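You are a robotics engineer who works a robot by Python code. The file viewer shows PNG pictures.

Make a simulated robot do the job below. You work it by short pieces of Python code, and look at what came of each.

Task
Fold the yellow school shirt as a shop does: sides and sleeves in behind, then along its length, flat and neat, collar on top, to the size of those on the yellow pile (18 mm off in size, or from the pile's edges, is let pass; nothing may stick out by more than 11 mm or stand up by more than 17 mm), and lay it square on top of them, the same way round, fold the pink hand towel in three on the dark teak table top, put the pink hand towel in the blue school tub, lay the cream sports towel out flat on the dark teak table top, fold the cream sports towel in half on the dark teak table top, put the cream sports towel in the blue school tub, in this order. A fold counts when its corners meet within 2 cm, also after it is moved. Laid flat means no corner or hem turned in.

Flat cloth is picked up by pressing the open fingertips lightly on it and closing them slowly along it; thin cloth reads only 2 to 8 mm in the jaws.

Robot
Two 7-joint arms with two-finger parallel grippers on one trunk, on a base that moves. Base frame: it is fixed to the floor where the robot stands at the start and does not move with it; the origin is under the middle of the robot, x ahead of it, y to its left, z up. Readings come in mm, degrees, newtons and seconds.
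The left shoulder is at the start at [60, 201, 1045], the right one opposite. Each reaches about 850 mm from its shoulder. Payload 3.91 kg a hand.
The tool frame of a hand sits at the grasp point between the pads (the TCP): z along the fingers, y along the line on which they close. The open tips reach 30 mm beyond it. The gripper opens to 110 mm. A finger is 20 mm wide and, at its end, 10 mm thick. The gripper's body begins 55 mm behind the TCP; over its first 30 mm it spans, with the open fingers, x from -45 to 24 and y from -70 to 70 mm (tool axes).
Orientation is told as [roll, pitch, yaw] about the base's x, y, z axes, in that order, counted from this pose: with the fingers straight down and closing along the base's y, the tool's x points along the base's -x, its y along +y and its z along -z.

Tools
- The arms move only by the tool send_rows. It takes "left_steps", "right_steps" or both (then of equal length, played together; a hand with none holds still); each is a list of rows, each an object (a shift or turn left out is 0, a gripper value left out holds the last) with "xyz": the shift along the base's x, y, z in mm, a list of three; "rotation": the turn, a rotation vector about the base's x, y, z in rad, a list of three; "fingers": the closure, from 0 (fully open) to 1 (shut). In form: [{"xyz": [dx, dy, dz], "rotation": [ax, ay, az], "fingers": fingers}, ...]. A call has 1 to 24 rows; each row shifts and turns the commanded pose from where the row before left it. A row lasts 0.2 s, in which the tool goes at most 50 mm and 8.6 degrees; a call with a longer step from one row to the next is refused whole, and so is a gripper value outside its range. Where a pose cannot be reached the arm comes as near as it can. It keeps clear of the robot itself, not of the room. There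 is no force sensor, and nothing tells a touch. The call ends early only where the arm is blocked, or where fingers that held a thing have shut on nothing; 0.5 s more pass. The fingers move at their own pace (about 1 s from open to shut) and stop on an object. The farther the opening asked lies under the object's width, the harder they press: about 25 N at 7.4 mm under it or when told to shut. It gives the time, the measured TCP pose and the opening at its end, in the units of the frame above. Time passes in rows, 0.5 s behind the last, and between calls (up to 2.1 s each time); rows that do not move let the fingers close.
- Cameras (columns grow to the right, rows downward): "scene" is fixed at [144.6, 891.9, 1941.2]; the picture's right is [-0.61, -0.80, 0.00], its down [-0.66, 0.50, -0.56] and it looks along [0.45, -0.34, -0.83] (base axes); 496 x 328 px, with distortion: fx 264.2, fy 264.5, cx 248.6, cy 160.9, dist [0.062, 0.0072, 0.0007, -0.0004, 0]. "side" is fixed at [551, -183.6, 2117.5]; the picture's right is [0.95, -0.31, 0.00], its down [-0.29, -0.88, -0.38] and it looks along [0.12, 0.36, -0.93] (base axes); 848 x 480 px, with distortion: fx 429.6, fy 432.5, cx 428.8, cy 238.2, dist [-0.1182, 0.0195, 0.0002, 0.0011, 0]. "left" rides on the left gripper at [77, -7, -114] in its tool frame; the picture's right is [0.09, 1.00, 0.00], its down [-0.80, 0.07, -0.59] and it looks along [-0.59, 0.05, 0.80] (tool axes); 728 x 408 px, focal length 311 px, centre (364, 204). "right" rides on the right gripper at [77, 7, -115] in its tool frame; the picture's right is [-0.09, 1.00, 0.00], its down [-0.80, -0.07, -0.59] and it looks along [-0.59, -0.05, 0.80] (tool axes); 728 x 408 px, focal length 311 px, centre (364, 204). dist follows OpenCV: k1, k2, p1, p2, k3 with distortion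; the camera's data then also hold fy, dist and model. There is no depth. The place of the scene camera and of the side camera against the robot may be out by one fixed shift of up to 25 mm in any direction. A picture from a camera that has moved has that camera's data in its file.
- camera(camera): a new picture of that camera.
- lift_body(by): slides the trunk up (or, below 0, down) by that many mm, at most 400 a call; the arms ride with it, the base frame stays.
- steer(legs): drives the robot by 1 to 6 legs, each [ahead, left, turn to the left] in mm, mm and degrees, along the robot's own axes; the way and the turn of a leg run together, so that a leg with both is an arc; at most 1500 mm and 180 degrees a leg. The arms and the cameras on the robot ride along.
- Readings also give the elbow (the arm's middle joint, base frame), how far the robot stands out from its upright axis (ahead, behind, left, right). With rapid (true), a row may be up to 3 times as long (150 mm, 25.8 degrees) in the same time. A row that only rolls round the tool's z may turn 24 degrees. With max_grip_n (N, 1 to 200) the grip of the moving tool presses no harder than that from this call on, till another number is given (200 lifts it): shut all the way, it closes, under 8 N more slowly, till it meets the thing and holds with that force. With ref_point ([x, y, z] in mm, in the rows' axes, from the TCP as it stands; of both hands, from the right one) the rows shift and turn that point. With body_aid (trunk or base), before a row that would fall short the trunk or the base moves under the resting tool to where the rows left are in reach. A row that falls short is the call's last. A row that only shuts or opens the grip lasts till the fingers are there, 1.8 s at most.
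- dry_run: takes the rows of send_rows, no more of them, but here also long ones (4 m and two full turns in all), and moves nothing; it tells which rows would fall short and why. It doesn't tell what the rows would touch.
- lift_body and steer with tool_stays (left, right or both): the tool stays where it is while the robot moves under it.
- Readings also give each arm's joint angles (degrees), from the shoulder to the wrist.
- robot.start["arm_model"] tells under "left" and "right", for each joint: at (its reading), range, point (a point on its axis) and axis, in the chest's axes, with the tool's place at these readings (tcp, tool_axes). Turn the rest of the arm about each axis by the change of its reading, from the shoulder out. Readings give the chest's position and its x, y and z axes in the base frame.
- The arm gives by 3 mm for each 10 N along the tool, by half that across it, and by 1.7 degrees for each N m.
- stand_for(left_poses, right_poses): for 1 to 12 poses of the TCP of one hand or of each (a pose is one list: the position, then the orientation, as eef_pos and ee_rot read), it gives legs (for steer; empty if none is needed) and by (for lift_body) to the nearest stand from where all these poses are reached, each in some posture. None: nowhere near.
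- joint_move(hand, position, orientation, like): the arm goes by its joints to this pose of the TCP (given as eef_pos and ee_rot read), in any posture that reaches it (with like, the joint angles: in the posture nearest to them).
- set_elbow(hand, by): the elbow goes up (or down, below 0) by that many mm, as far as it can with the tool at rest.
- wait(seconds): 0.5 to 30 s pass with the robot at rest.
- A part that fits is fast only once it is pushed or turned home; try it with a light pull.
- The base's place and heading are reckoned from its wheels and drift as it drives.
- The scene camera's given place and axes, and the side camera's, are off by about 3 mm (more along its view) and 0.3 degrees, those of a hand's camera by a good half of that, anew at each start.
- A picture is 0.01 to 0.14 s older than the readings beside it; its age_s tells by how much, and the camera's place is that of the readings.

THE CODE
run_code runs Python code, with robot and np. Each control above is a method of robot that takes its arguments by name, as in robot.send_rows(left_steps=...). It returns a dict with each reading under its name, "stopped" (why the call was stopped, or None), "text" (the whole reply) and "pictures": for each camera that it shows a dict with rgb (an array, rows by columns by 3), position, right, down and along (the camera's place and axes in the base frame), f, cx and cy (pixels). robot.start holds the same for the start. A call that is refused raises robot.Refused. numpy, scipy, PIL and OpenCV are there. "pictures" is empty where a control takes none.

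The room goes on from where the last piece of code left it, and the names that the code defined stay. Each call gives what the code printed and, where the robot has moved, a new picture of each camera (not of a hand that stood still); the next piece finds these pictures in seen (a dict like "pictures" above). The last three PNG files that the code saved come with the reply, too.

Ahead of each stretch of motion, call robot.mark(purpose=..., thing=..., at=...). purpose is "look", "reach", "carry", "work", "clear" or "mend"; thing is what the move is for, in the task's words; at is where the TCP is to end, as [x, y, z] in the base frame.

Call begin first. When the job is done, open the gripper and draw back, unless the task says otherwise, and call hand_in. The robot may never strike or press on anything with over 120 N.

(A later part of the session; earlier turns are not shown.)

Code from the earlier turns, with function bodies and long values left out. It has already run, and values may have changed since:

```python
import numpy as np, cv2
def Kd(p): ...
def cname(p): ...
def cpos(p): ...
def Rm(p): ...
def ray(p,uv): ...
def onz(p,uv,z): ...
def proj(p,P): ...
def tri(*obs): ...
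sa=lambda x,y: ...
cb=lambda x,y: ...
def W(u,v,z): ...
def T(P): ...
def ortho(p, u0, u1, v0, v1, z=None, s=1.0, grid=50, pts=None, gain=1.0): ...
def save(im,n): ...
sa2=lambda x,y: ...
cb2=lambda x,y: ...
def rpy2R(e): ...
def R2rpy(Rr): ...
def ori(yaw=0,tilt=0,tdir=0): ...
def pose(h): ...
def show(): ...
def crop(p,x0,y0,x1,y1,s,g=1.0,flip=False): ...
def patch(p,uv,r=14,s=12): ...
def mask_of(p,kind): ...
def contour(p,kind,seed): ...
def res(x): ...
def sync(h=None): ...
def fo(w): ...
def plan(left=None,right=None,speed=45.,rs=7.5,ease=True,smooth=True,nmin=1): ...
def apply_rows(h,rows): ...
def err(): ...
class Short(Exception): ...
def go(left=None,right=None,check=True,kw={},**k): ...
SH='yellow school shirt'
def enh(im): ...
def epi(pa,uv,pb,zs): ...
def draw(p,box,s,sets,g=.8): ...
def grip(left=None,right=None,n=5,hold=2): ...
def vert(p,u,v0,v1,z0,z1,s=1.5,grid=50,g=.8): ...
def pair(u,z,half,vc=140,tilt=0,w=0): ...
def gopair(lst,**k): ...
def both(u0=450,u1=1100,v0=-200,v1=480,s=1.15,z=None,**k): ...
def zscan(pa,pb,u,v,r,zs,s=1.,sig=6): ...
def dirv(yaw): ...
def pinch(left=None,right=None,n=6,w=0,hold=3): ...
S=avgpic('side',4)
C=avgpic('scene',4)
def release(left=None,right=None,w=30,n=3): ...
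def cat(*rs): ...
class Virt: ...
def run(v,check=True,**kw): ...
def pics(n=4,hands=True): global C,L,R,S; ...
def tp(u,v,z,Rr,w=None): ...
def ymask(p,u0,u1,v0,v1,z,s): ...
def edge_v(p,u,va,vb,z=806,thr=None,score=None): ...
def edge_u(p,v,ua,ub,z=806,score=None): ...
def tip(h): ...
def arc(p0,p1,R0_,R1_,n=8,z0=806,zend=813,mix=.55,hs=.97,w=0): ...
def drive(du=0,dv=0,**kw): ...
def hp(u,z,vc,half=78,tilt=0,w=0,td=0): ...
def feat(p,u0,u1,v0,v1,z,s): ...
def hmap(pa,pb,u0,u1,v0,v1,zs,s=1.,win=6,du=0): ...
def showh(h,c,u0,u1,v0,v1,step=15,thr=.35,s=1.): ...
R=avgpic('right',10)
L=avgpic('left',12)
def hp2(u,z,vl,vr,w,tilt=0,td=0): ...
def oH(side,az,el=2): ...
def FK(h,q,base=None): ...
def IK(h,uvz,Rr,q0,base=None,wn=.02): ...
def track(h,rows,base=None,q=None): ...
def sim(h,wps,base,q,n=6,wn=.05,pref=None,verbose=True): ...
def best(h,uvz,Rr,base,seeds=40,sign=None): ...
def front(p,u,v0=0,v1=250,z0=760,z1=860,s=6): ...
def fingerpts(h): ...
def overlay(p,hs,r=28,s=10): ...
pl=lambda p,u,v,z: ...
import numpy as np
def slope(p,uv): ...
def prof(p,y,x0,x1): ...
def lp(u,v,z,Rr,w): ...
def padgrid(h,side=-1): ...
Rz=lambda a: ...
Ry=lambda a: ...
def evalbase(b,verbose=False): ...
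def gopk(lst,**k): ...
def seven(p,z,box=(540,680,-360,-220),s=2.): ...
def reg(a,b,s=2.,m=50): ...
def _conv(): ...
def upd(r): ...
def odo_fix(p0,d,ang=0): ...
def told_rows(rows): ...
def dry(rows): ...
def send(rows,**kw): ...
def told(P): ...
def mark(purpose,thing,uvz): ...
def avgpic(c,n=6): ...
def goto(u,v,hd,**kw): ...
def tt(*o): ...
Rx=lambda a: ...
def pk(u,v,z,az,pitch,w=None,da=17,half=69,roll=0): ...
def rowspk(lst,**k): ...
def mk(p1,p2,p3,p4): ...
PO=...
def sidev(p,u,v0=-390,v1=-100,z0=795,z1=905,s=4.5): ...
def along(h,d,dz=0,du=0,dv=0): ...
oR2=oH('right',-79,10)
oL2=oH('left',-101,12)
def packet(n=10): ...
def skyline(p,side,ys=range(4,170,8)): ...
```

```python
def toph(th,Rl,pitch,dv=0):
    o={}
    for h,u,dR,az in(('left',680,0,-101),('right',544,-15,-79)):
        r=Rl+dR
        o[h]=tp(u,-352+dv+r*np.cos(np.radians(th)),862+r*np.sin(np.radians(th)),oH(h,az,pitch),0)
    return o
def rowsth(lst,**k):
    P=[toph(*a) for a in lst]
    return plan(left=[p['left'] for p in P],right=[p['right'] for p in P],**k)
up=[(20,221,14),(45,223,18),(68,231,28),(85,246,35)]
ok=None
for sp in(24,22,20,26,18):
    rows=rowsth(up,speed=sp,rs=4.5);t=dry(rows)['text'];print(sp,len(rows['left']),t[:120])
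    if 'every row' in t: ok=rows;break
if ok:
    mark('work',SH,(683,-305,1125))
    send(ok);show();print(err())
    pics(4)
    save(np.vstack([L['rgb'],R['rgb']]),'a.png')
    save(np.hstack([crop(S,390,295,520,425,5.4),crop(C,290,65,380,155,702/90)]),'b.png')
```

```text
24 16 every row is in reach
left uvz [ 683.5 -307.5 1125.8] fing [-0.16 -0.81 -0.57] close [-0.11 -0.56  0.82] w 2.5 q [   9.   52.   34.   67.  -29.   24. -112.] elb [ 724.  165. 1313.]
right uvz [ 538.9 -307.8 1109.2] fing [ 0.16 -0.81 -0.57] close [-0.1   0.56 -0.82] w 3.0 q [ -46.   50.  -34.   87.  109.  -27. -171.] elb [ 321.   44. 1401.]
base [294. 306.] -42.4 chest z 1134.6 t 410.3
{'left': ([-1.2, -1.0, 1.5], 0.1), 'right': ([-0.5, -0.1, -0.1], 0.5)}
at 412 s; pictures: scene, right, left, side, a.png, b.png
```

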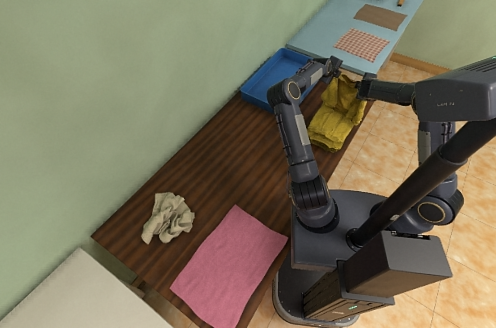

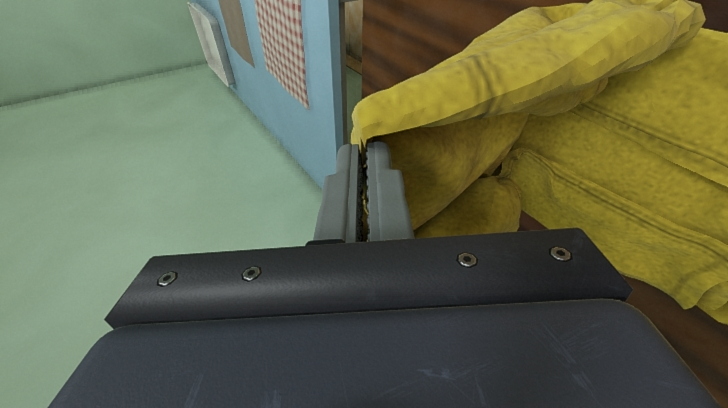

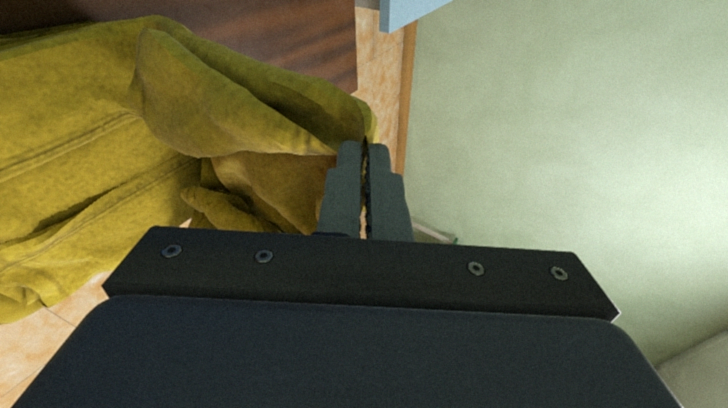

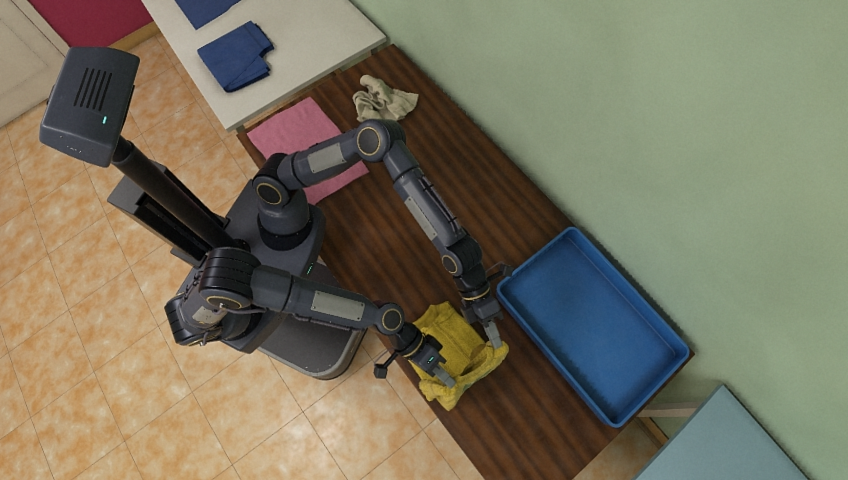

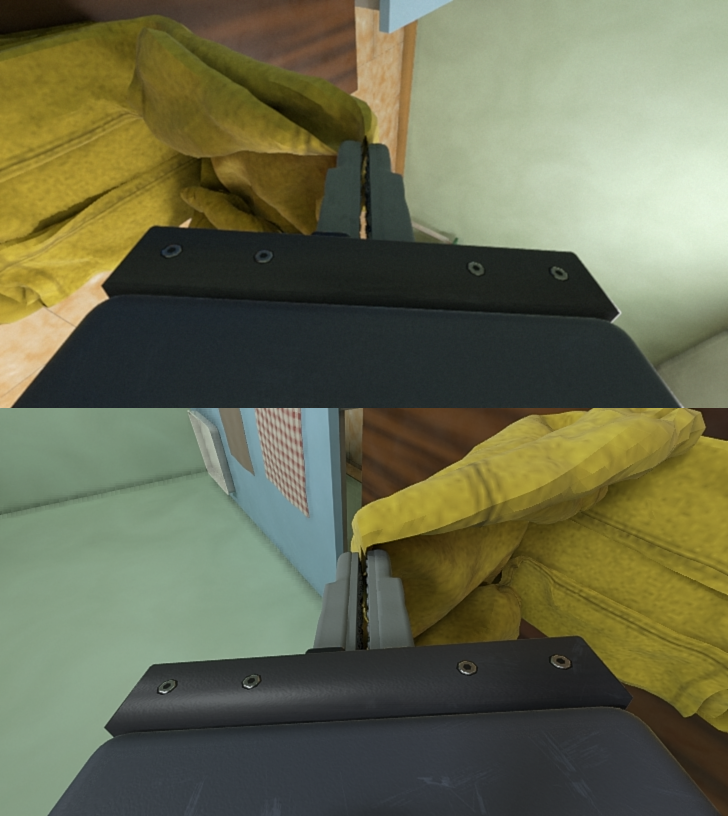

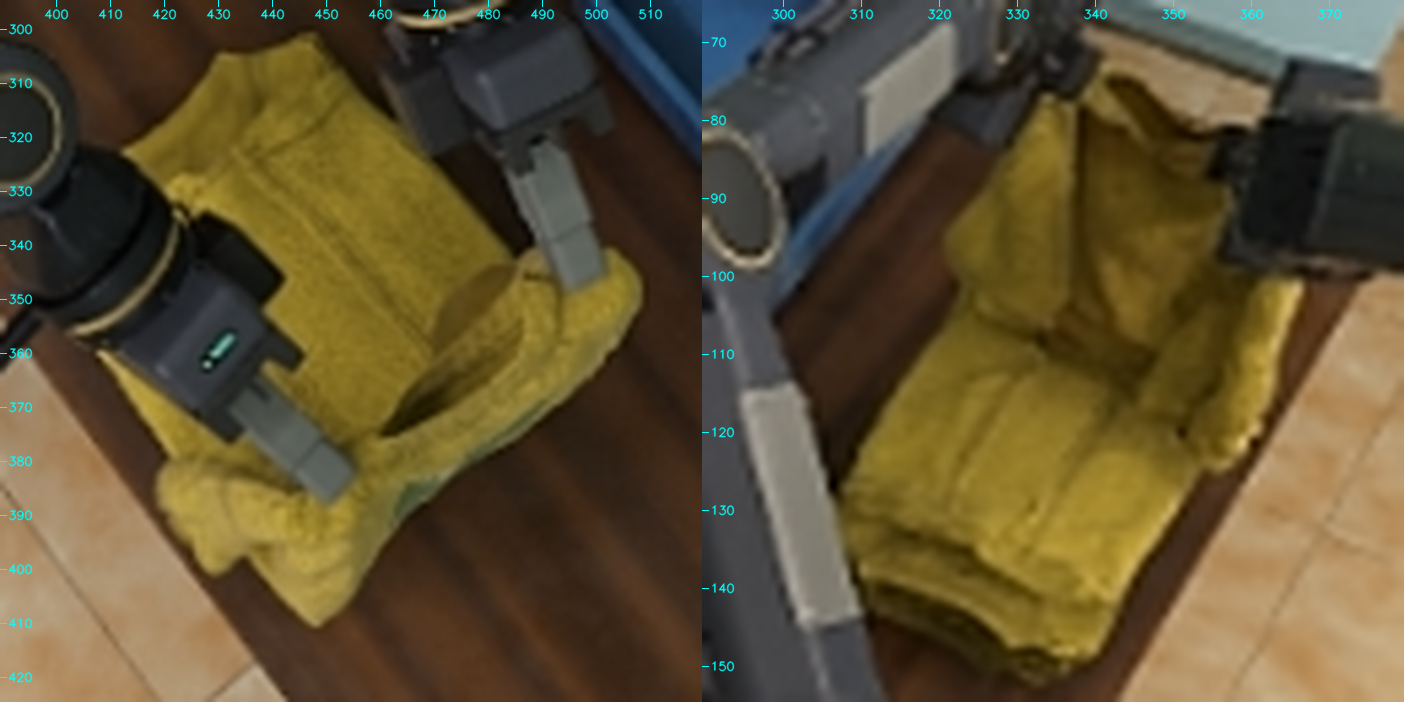

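```python
pics(10)
save(np.hstack([enh(crop(S,400,295,520,425,7,.8)),enh(crop(C,298,65,373,155,910/90,.7))[:910]]),'a.png')
save(enh(crop(L,0,0,400,330,3.4,.6)),'b.png')
save(enh(crop(R,330,0,728,330,3.4,.7)),'c.png')
print(T(cpos(L)),T(cpos(R)),tip('left'),tip('right'))
```

```text
[ 777.5588643  -226.85397987 1185.3       ] [ 444.16777396 -227.64825915 1168.9       ] [ 679.97944315 -330.56320618 1107.06302095] [ 544.02189349 -331.86443229 1092.11259121]
at 412 s; pictures: a.png, b.png, c.png
```

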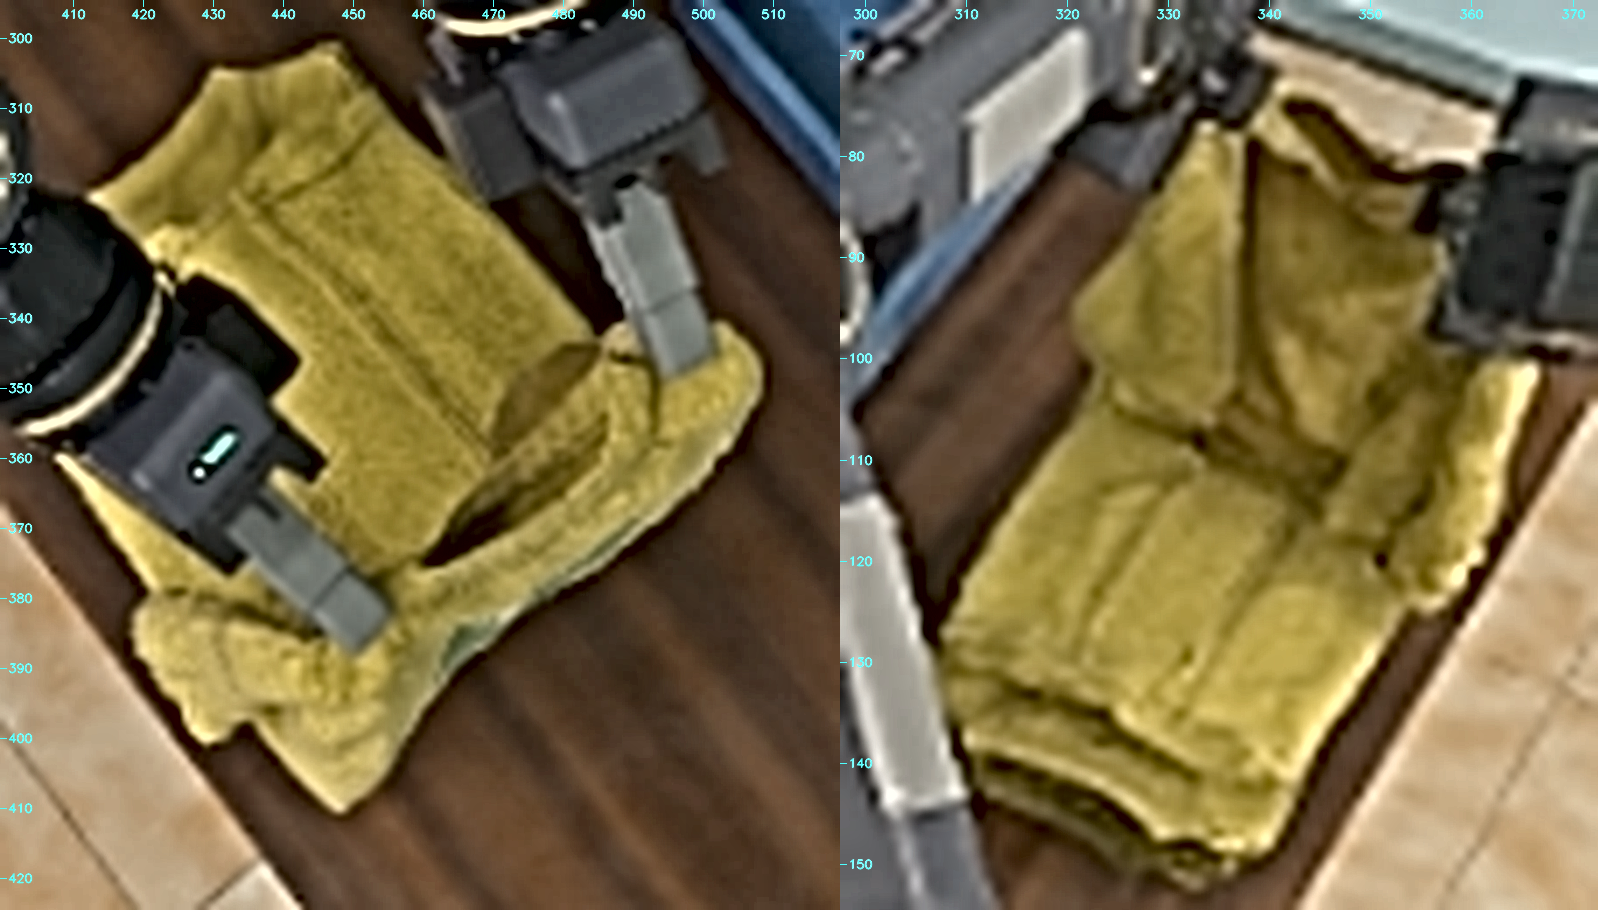

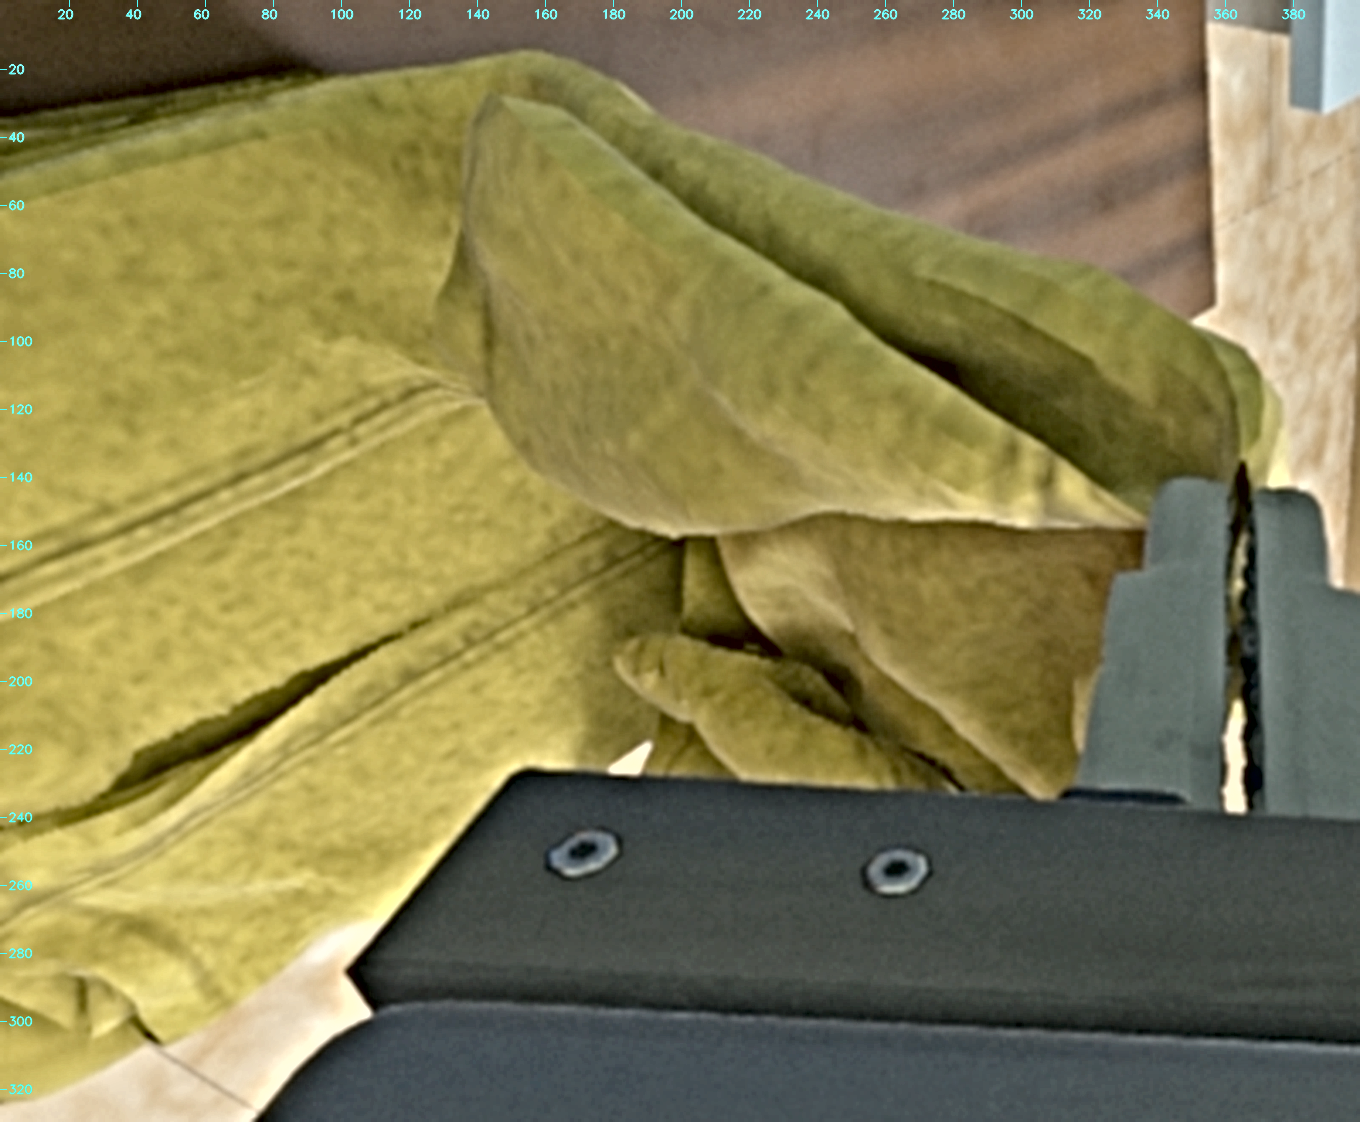

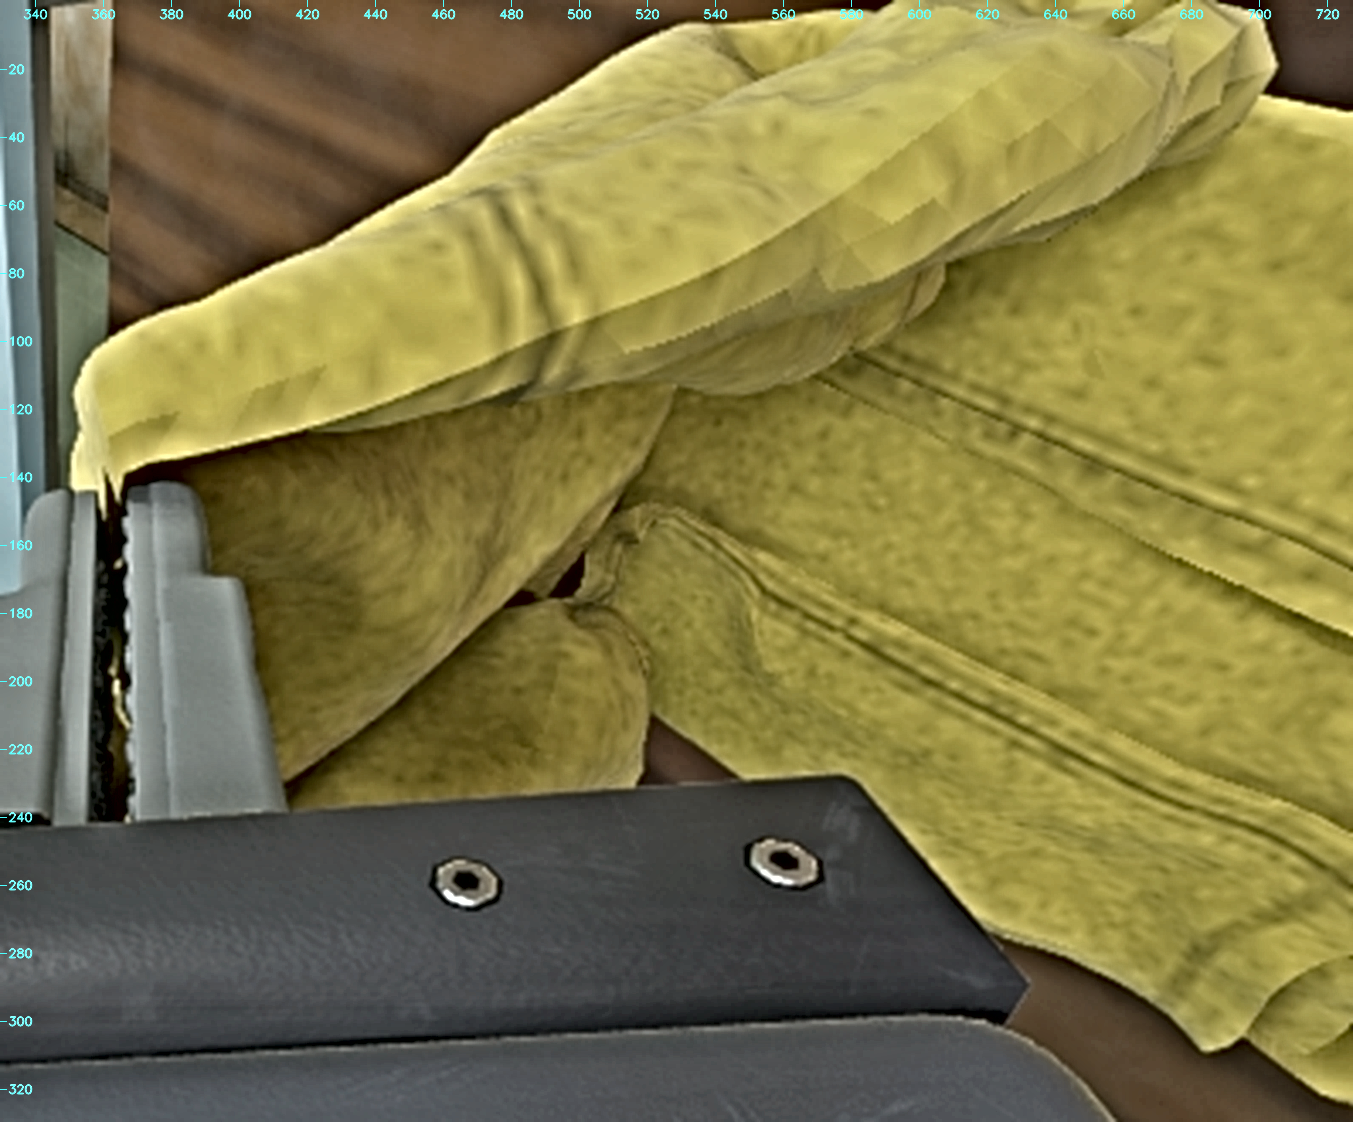

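```python
print('right sleeve low corner R-S',tt((R,(704,20)),(S,(419,384))),'R-C',tt((R,(704,20)),(C,(355,125))),'S-C',tt((S,(419,384)),(C,(355,125))))
print('right sleeve 2nd corner S-C',tt((S,(429,400.5)),(C,(361.5,119))))
print('right inner corner L-C',tt((L,(181,194)),(C,(346,116))),'L-R',tt((L,(181,194)),(R,(607,85))))
print('right armhole seam R-S',tt((R,(487,85)),(S,(432,388))))
print('left outer corner L-C',tt((L,(146,28)),(C,(321,95))))
print('left inner bulge L-C',tt((L,(200,157)),(C,(336,103))),'R-C',tt((R,(497,177)),(C,(335,105))), 'R-S',tt((R,(519,195)),(S,(474,349))))
print('near fold corner R-S',tt((R,(535,7)),(S,(448,410))))
for nm,p,uv in(('S419',S,(419,384)),('S429',S,(429,400.5)),('S448',S,(448,410)),('S470',S,(470,355)),('S485',S,(485,343.5)),('S508',S,(508,350))):
    print(nm,[T(onz(p,uv,z)).round().tolist() for z in(870,900,950,1000,1050)])
box=(450,750,-420,-100)
save(np.hstack([ortho(S,*box,z=862,s=2.4,grid=20,pts=PO),ortho(C,*box,z=862,s=2.4,grid=20,pts=PO)]),'a.png')
save(np.hstack([ortho(L,*box,z=862,s=2.4,grid=20,pts=PO,gain=1.4),ortho(R,*box,z=862,s=2.4,grid=20,pts=PO)]),'b.png')
```

```text
right sleeve low corner R-S (array([ 490. , -276.4,  900. ]), [2.1, 2.1]) R-C (array([ 490.6, -275.9,  893.6]), [2.3, 2.3]) S-C (array([ 488.5, -277.2,  891.7]), [0.1, 0.1])
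right sleeve 2nd corner S-C (array([ 479.5, -327.8,  898.2]), [3.9, 3.9])
right inner corner L-C (array([ 553.1, -309.4,  889.6]), [4.3, 4.3]) L-R (array([ 547.7, -308.7,  876.4]), [0.9, 0.9])
right armhole seam R-S (array([ 506.6, -310.6, 1037.1]), [2.2, 2.2])
left outer corner L-C (array([ 715.7, -326.7,  944. ]), [2.5, 2.5])
left inner bulge L-C (array([ 622. , -317.4,  945. ]), [2.4, 2.4]) R-C (array([ 631. , -331.3,  924.5]), [8.2, 8.2]) R-S (array([ 656.9, -306.4,  915.2]), [10.1, 10.1])
near fold corner R-S (array([ 507.9, -378. ,  893.8]), [0.6, 0.6])
S419 [[489.0, -276.0, 870.0], [488.0, -278.0, 900.0], [487.0, -281.0, 950.0], [487.0, -283.0, 1000.0], [486.0, -286.0, 1050.0]]
S429 [[484.0, -327.0, 870.0], [483.0, -328.0, 900.0], [483.0, -329.0, 950.0], [482.0, -329.0, 1000.0], [481.0, -330.0, 1050.0]]
S448 [[509.0, -378.0, 870.0], [508.0, -378.0, 900.0], [507.0, -376.0, 950.0], [505.0, -375.0, 1000.0], [503.0, -374.0, 1050.0]]
S470 [[650.0, -302.0, 870.0], [646.0, -303.0, 900.0], [638.0, -305.0, 950.0], [631.0, -306.0, 1000.0], [623.0, -308.0, 1050.0]]
S485 [[704.0, -303.0, 870.0], [698.0, -304.0, 900.0], [689.0, -306.0, 950.0], [679.0, -308.0, 1000.0], [670.0, -310.0, 1050.0]]
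S508 [[744.0, -358.0, 870.0], [737.0, -358.0, 900.0], [726.0, -357.0, 950.0], [715.0, -357.0, 1000.0], [703.0, -356.0, 1050.0]]
at 412 s; pictures: a.png, b.png
```

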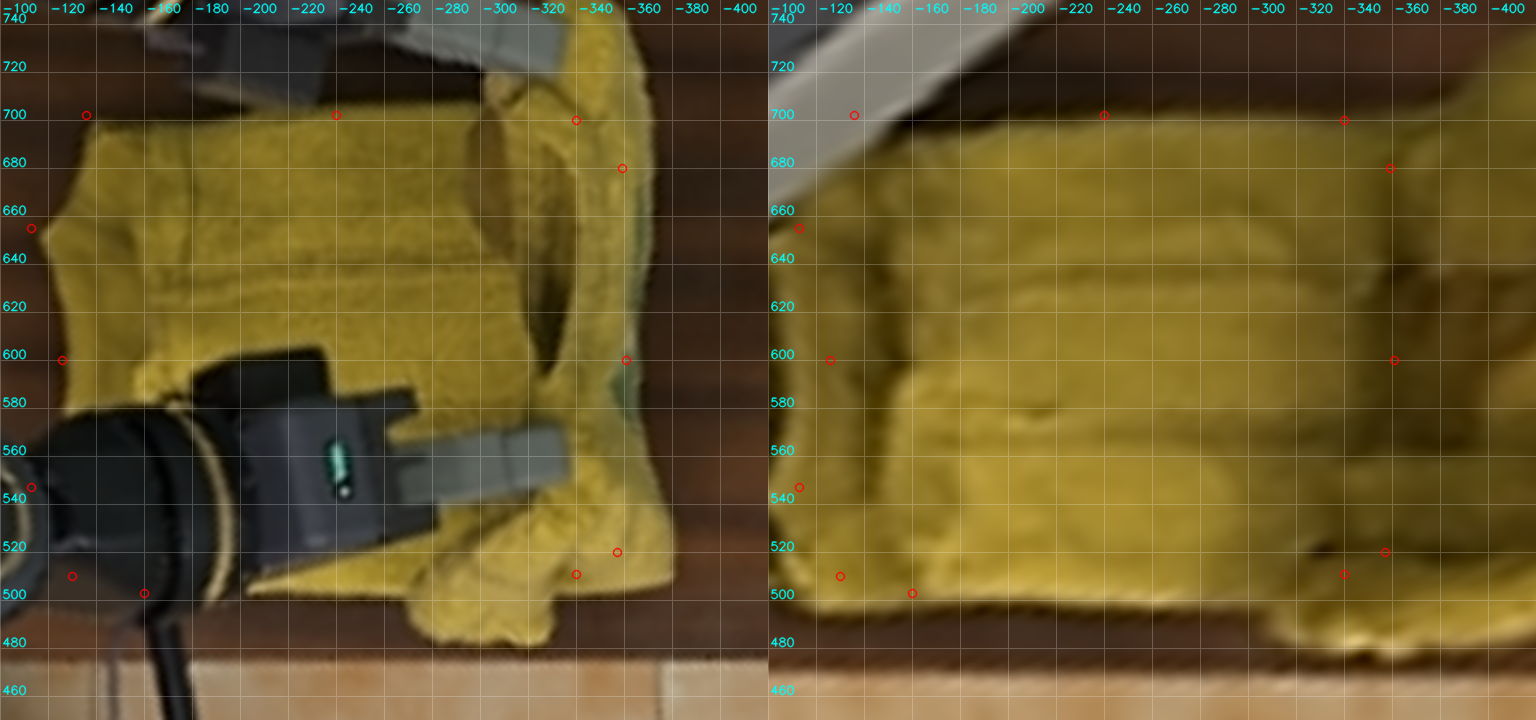

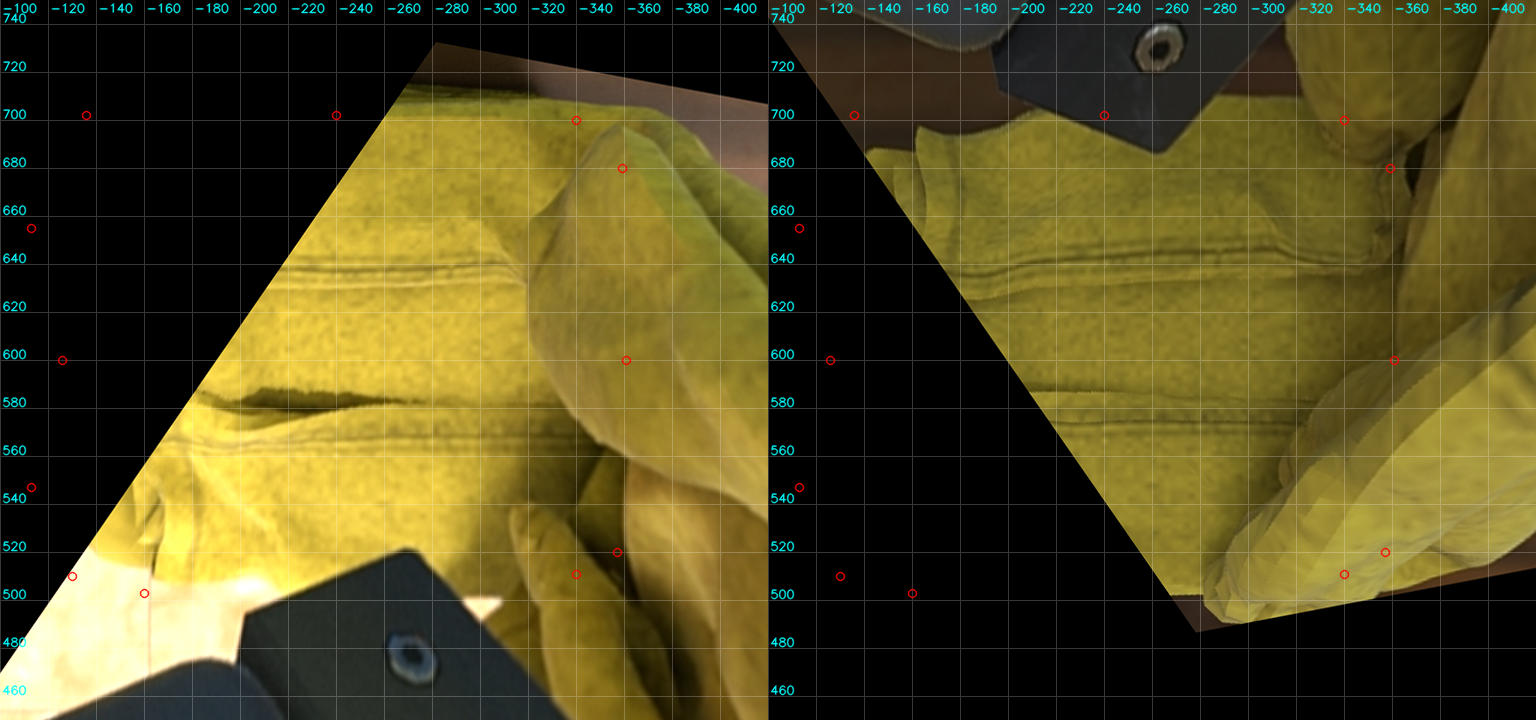

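```python
def oHr(h,az,el,roll):
    """roll>0: outer side down"""
    return oH(h,az,el)@Rz(roll if h=='right' else -roll)
print(T(oHr('right',-76,35,35)[:,0]),T(oHr('left',-104,35,20)[:,0]))
ok=None
for (ul,ur,al,ar,rl,rr) in[(664,574,-105,-73,20,35),(666,570,-106,-72,20,35),(668,568,-106,-72,15,30),(672,570,-108,-70,15,30)]:
    rows=plan(left=[tp(ul,-352,1101,oHr('left',al,38,rl),0)],right=[tp(ur,-352,1088,oHr('right',ar,38,rr),0)],speed=12,rs=5)
    t=dry(rows)['text'];print(ul,ur,len(rows['left']),t[:150])
    if 'every row' in t: ok=rows;break
if ok:
    mark('mend',SH,(568,-330,1106))
    send(ok);show();print(err())
    def look2(n=6):
        pics(n)
        save(np.hstack([enh(crop(S,400,295,520,425,6,.8)),enh(crop(C,298,65,373,155,780/90,.7))[:780]]),'a.png')
        save(np.hstack([enh(crop(L,0,0,400,330,2,.6)),enh(crop(R,328,0,728,330,2,.7))]),'b.png')
    look2()
```

```text
[-0.87440959  0.12104671 -0.46984631] [ 0.95923869 -0.03698475 -0.2801665 ]
664 574 8 every row is in reach
left uvz [ 669.  -330.8 1120.6] fing [-0.2  -0.76 -0.62] close [ 0.18 -0.65  0.74] w 2.5 q [  4.  57.  31.  58. -23.  32. -99.] elb [ 707.  135. 1301.]
right uvz [ 566.5 -329.6 1106.4] fing [ 0.23 -0.75 -0.62] close [ 0.4   0.65 -0.65] w 2.9 q [ -40.   52.  -29.   78.  121.  -25. -156.] elb [ 322.   17. 1388.]
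base [294. 306.] -42.4 chest z 1134.4 t 413.9
{'left': ([-1.2, -1.6, 1.2], 0.3), 'right': ([-0.6, -0.2, -0.1], 0.3)}
at 415 s; pictures: scene, right, left, side, a.png, b.png
```

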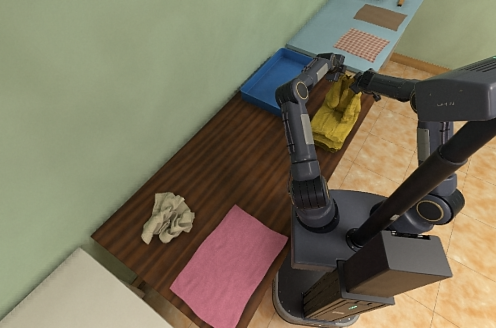

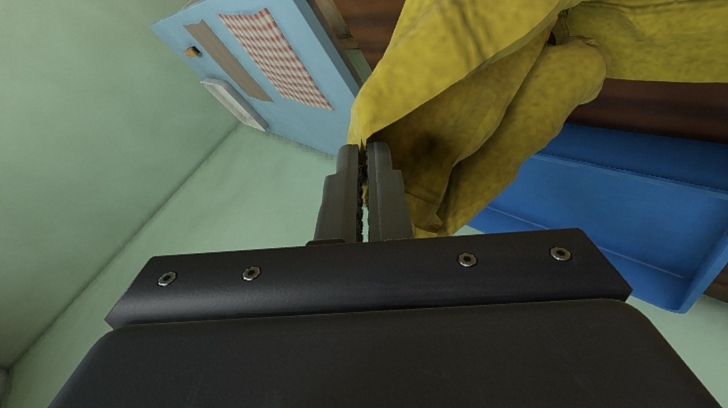

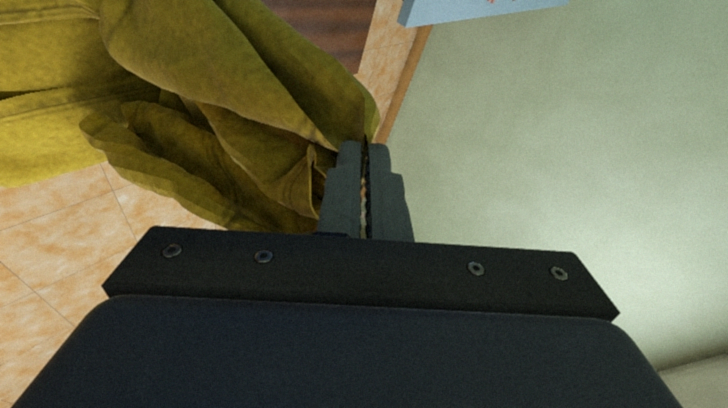

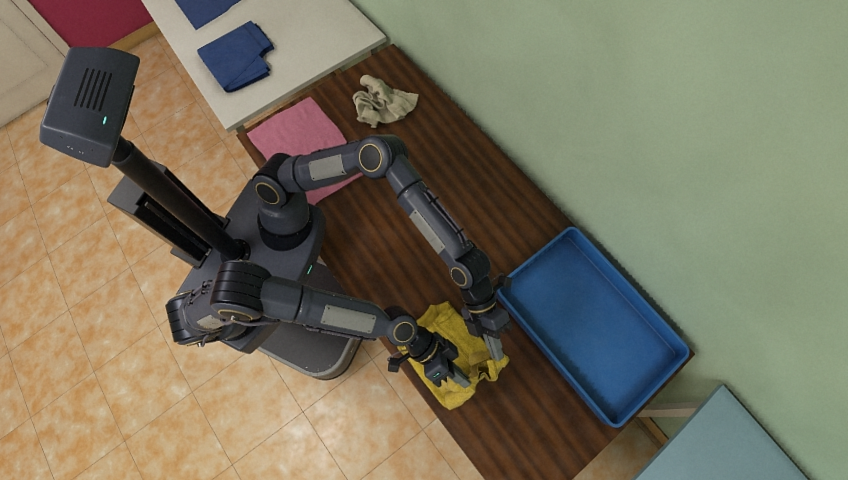

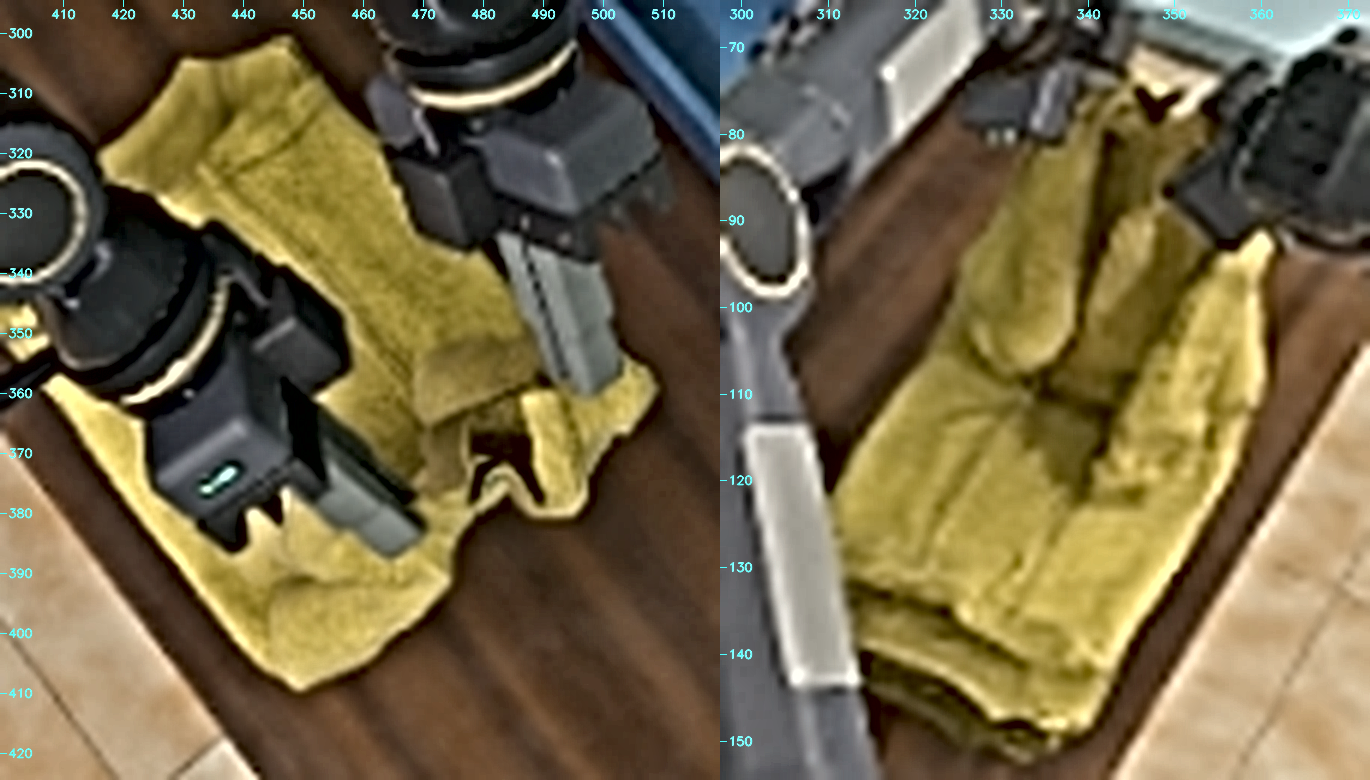

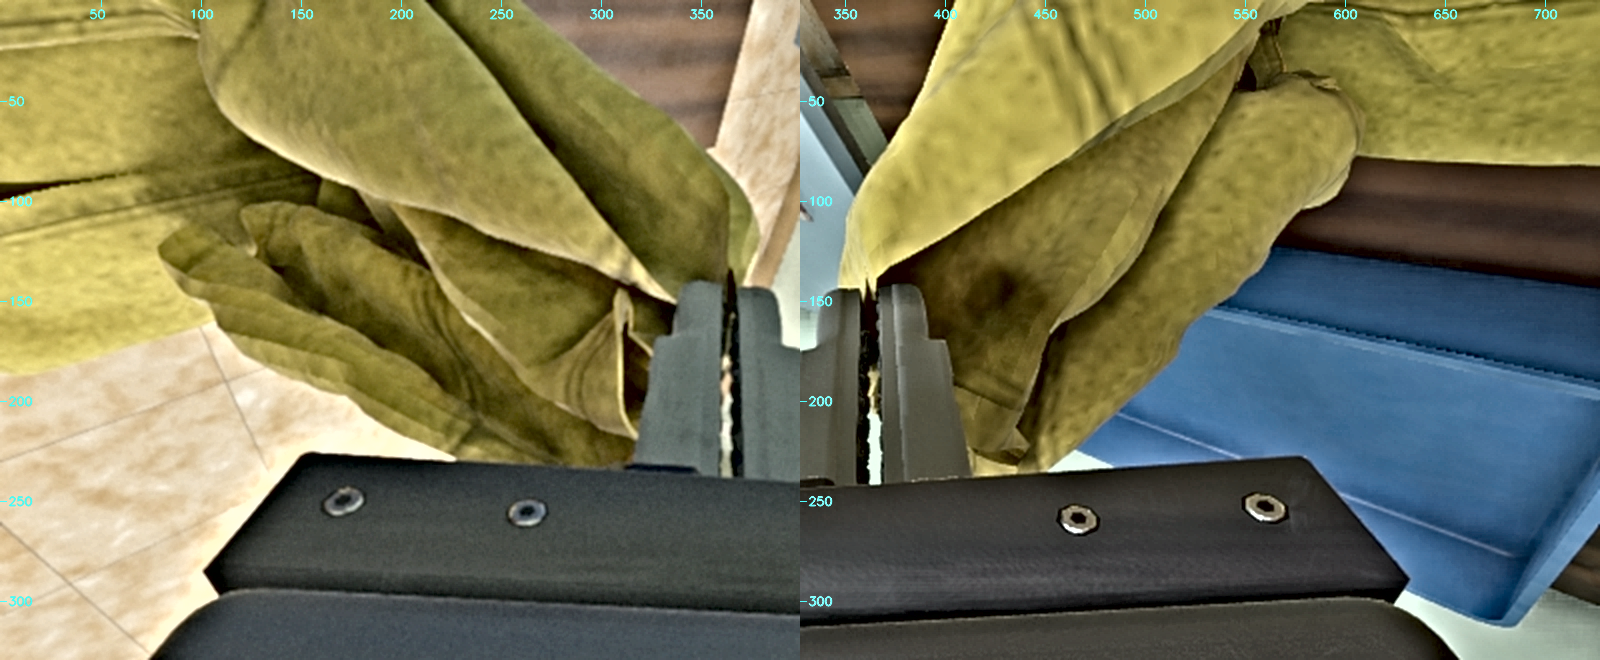

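```python
print('right sleeve end',tt((L,(80,127)),(C,(340,121))),'left sleeve end',tt((L,(100,30)),(C,(332,107.5))),tt((R,(590,37)),(C,(332,107.5))))
def two(lst,speeds=(14,16,12,18,20),rs=5,run_=True):
    """each: (ul,vl,zl,ur,vr,zr,pitch,roll_l,roll_r,splay)"""
    Lw=[tp(a[0],a[1],a[2],oHr('left',-90-a[9],a[6],a[7]),0) for a in lst]
    Rw=[tp(a[3],a[4],a[5],oHr('right',-90+a[9]+2,a[6],a[8]),0) for a in lst]
    for sp in speeds:
        rows=plan(left=Lw,right=Rw,speed=sp,rs=rs);t=dry(rows)['text'];print(sp,len(rows['left']),t[:150])
        if 'every row' in t:
            if run_: send(rows)
            return True
    return False
if two([(656,-388,1094,574,-392,1080,42,26,35,16),(653,-390,1068,574,-395,1053,42,28,35,16)]):
    show();print(err());look2()
```

```text
right sleeve end (array([ 562.3, -275.2,  882.7]), [3.4, 3.4]) left sleeve end (array([ 638.1, -311. ,  905.2]), [5.2, 5.2]) (array([ 636.7, -320.3,  904.1]), [2.2, 2.2])
14 6 every row is in reach
left uvz [ 657.8 -370.2 1089.1] fing [-0.21 -0.71 -0.67] close [ 0.29 -0.7   0.66] w 2.5 q [ -2.  67.  28.  42. -22.  39. -94.] elb [ 679.   89. 1264.]
right uvz [ 566.2 -374.3 1072.8] fing [ 0.23 -0.71 -0.66] close [ 0.38  0.7  -0.61] w 2.9 q [ -26.   56.  -14.   69.  119.  -29. -164.] elb [ 307.  -44. 1355.]
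base [294. 306.] -42.4 chest z 1134.8 t 417.2
{'left': ([-1.3, -1.7, 1.0], 0.2), 'right': ([-0.9, -0.5, -0.3], 0.4)}
at 417 s; pictures: scene, right, left, side, a.png, b.png
```

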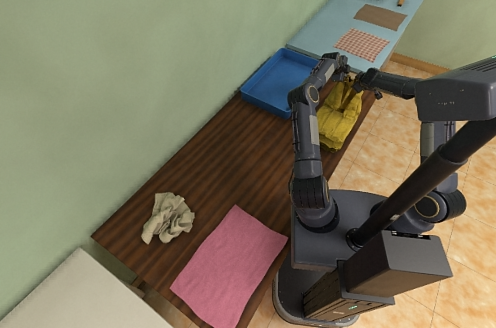

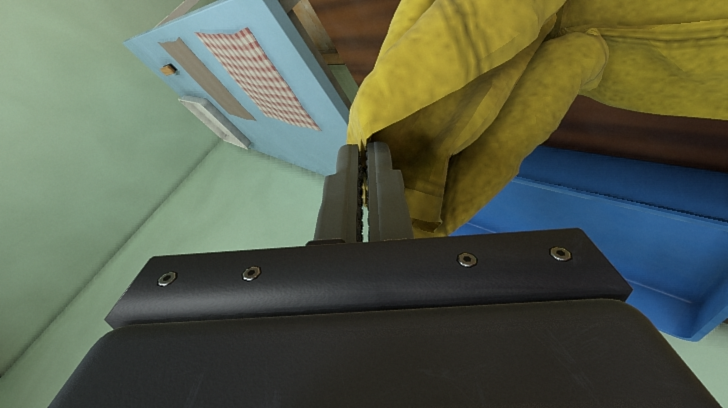

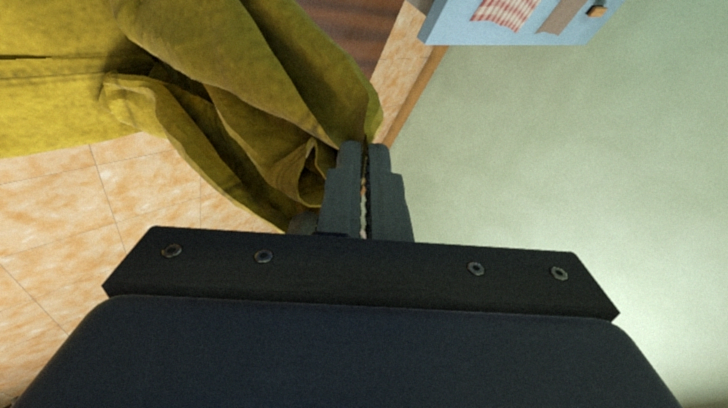

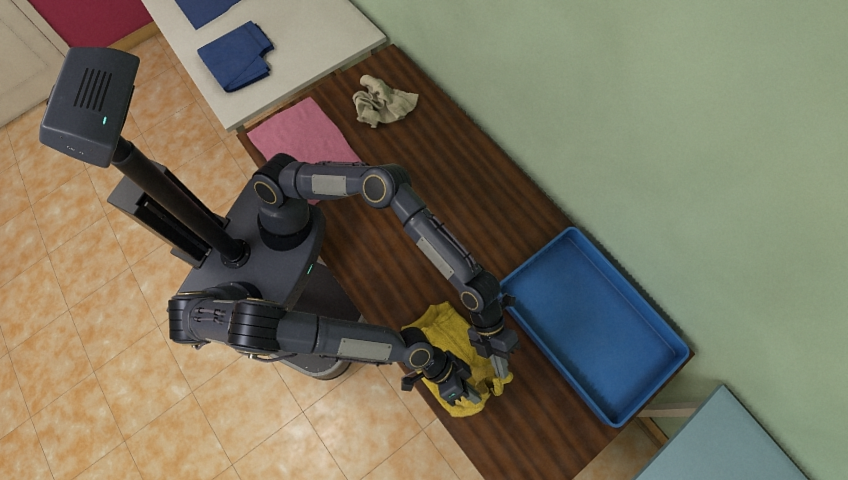

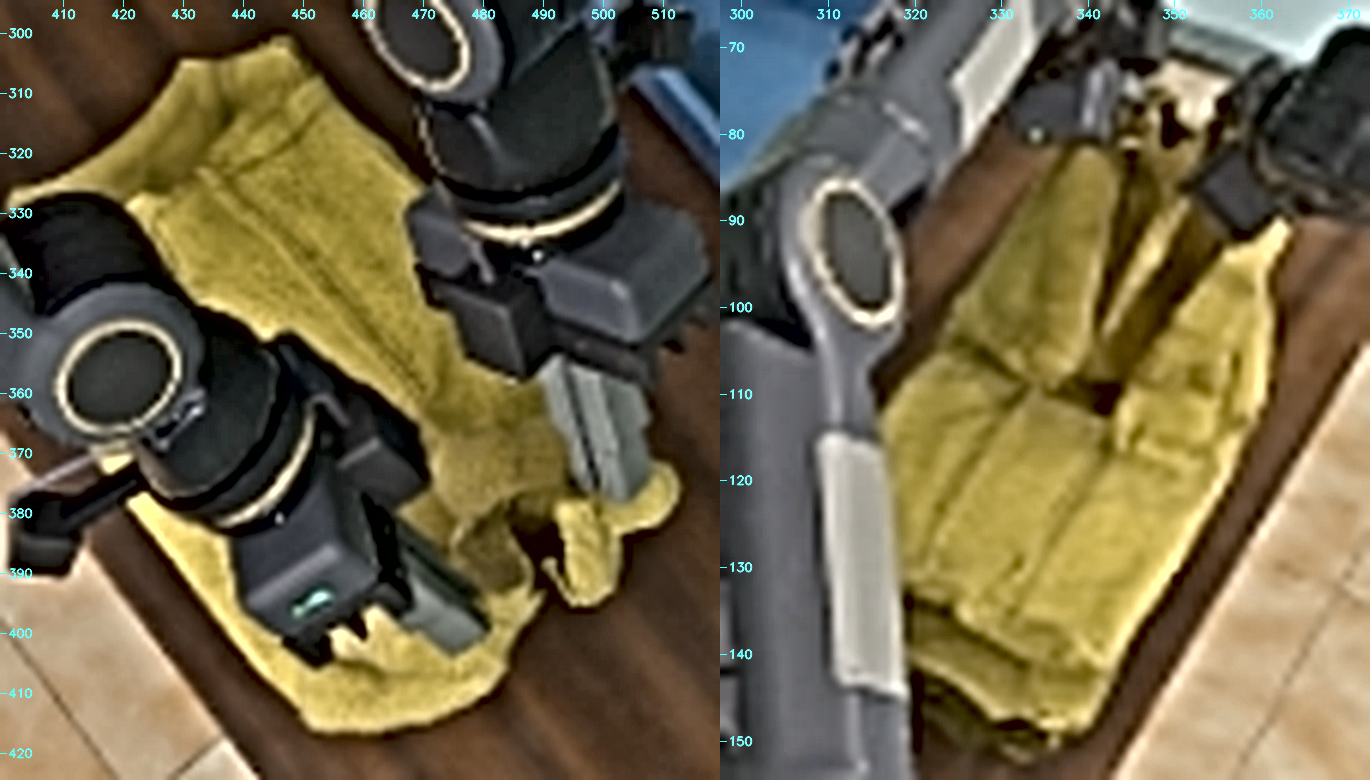

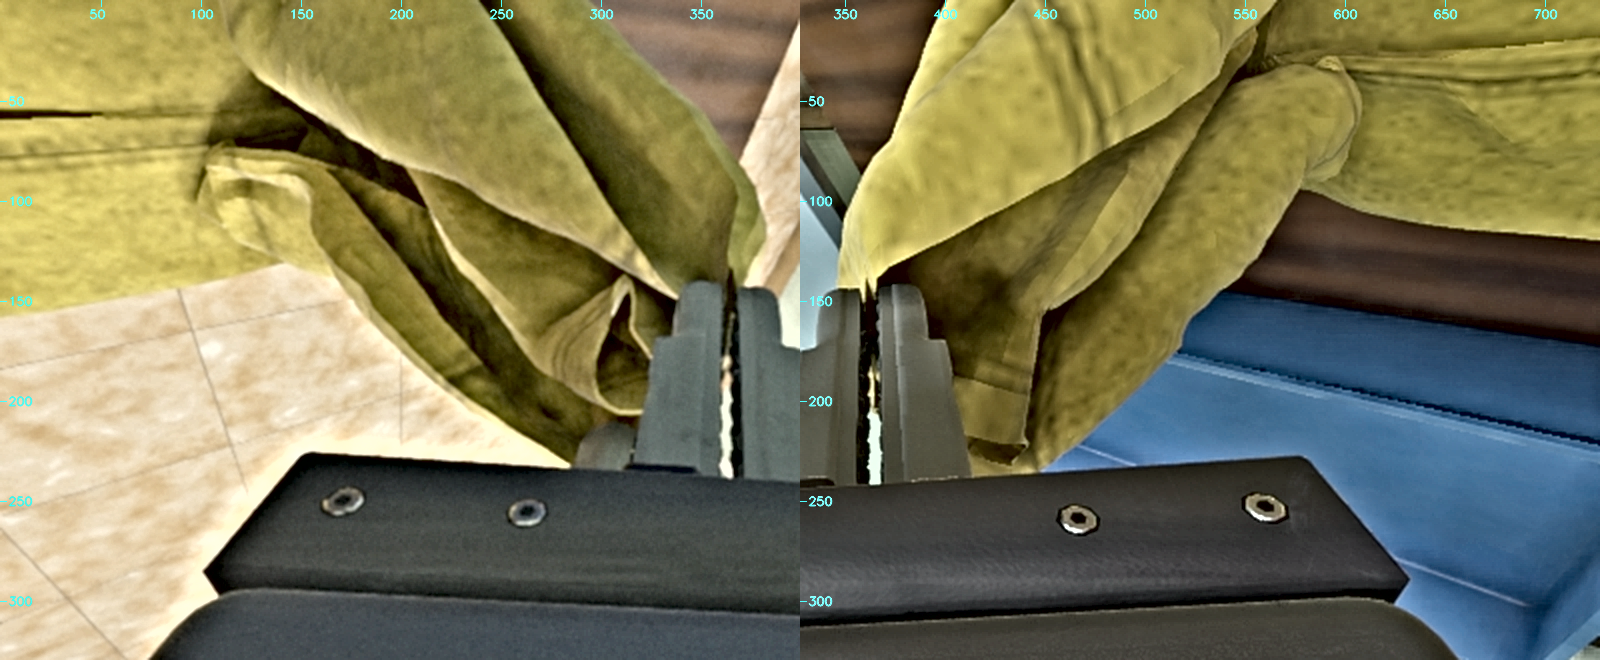

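```python
print('right sleeve end',tt((L,(105,85)),(C,(343,115))))
if two([(653,-325,1067,574,-330,1052,36,28,35,16),(654,-257,1043,574,-265,1030,28,28,35,15),(655,-195,992,573,-207,982,22,28,35,14)],speeds=(18,16,20,14,22)):
    show();print(err());look2()
    save(np.hstack([enh(crop(L,150,0,520,260,2.2,.6)),enh(crop(R,230,0,600,260,2.2,.7))]),'b.png')
```

```text
right sleeve end (array([ 568.3, -325.8,  877.6]), [0.1, 0.1])
18 14 every row is in reach
left uvz [ 660.7 -168.8 1005.5] fing [-0.23 -0.9  -0.38] close [ 0.37 -0.44  0.82] w 2.5 q [  41.   58.   48.  106.  -28.  -11. -108.] elb [ 814.  266. 1238.]
right uvz [ 565.6 -179.7  993.1] fing [ 0.26 -0.89 -0.37] close [ 0.47  0.45 -0.76] w 2.9 q [-66.  72. -39. 104.  69. -37. -68.] elb [ 421.  151. 1331.]
base [294. 306.] -42.4 chest z 1134.8 t 420.7
{'left': ([-1.0, -0.8, 2.3], 0.4), 'right': ([0.2, 0.6, -0.1], 0.3)}
at 427 s; pictures: scene, right, left, side, a.png, b.png
```

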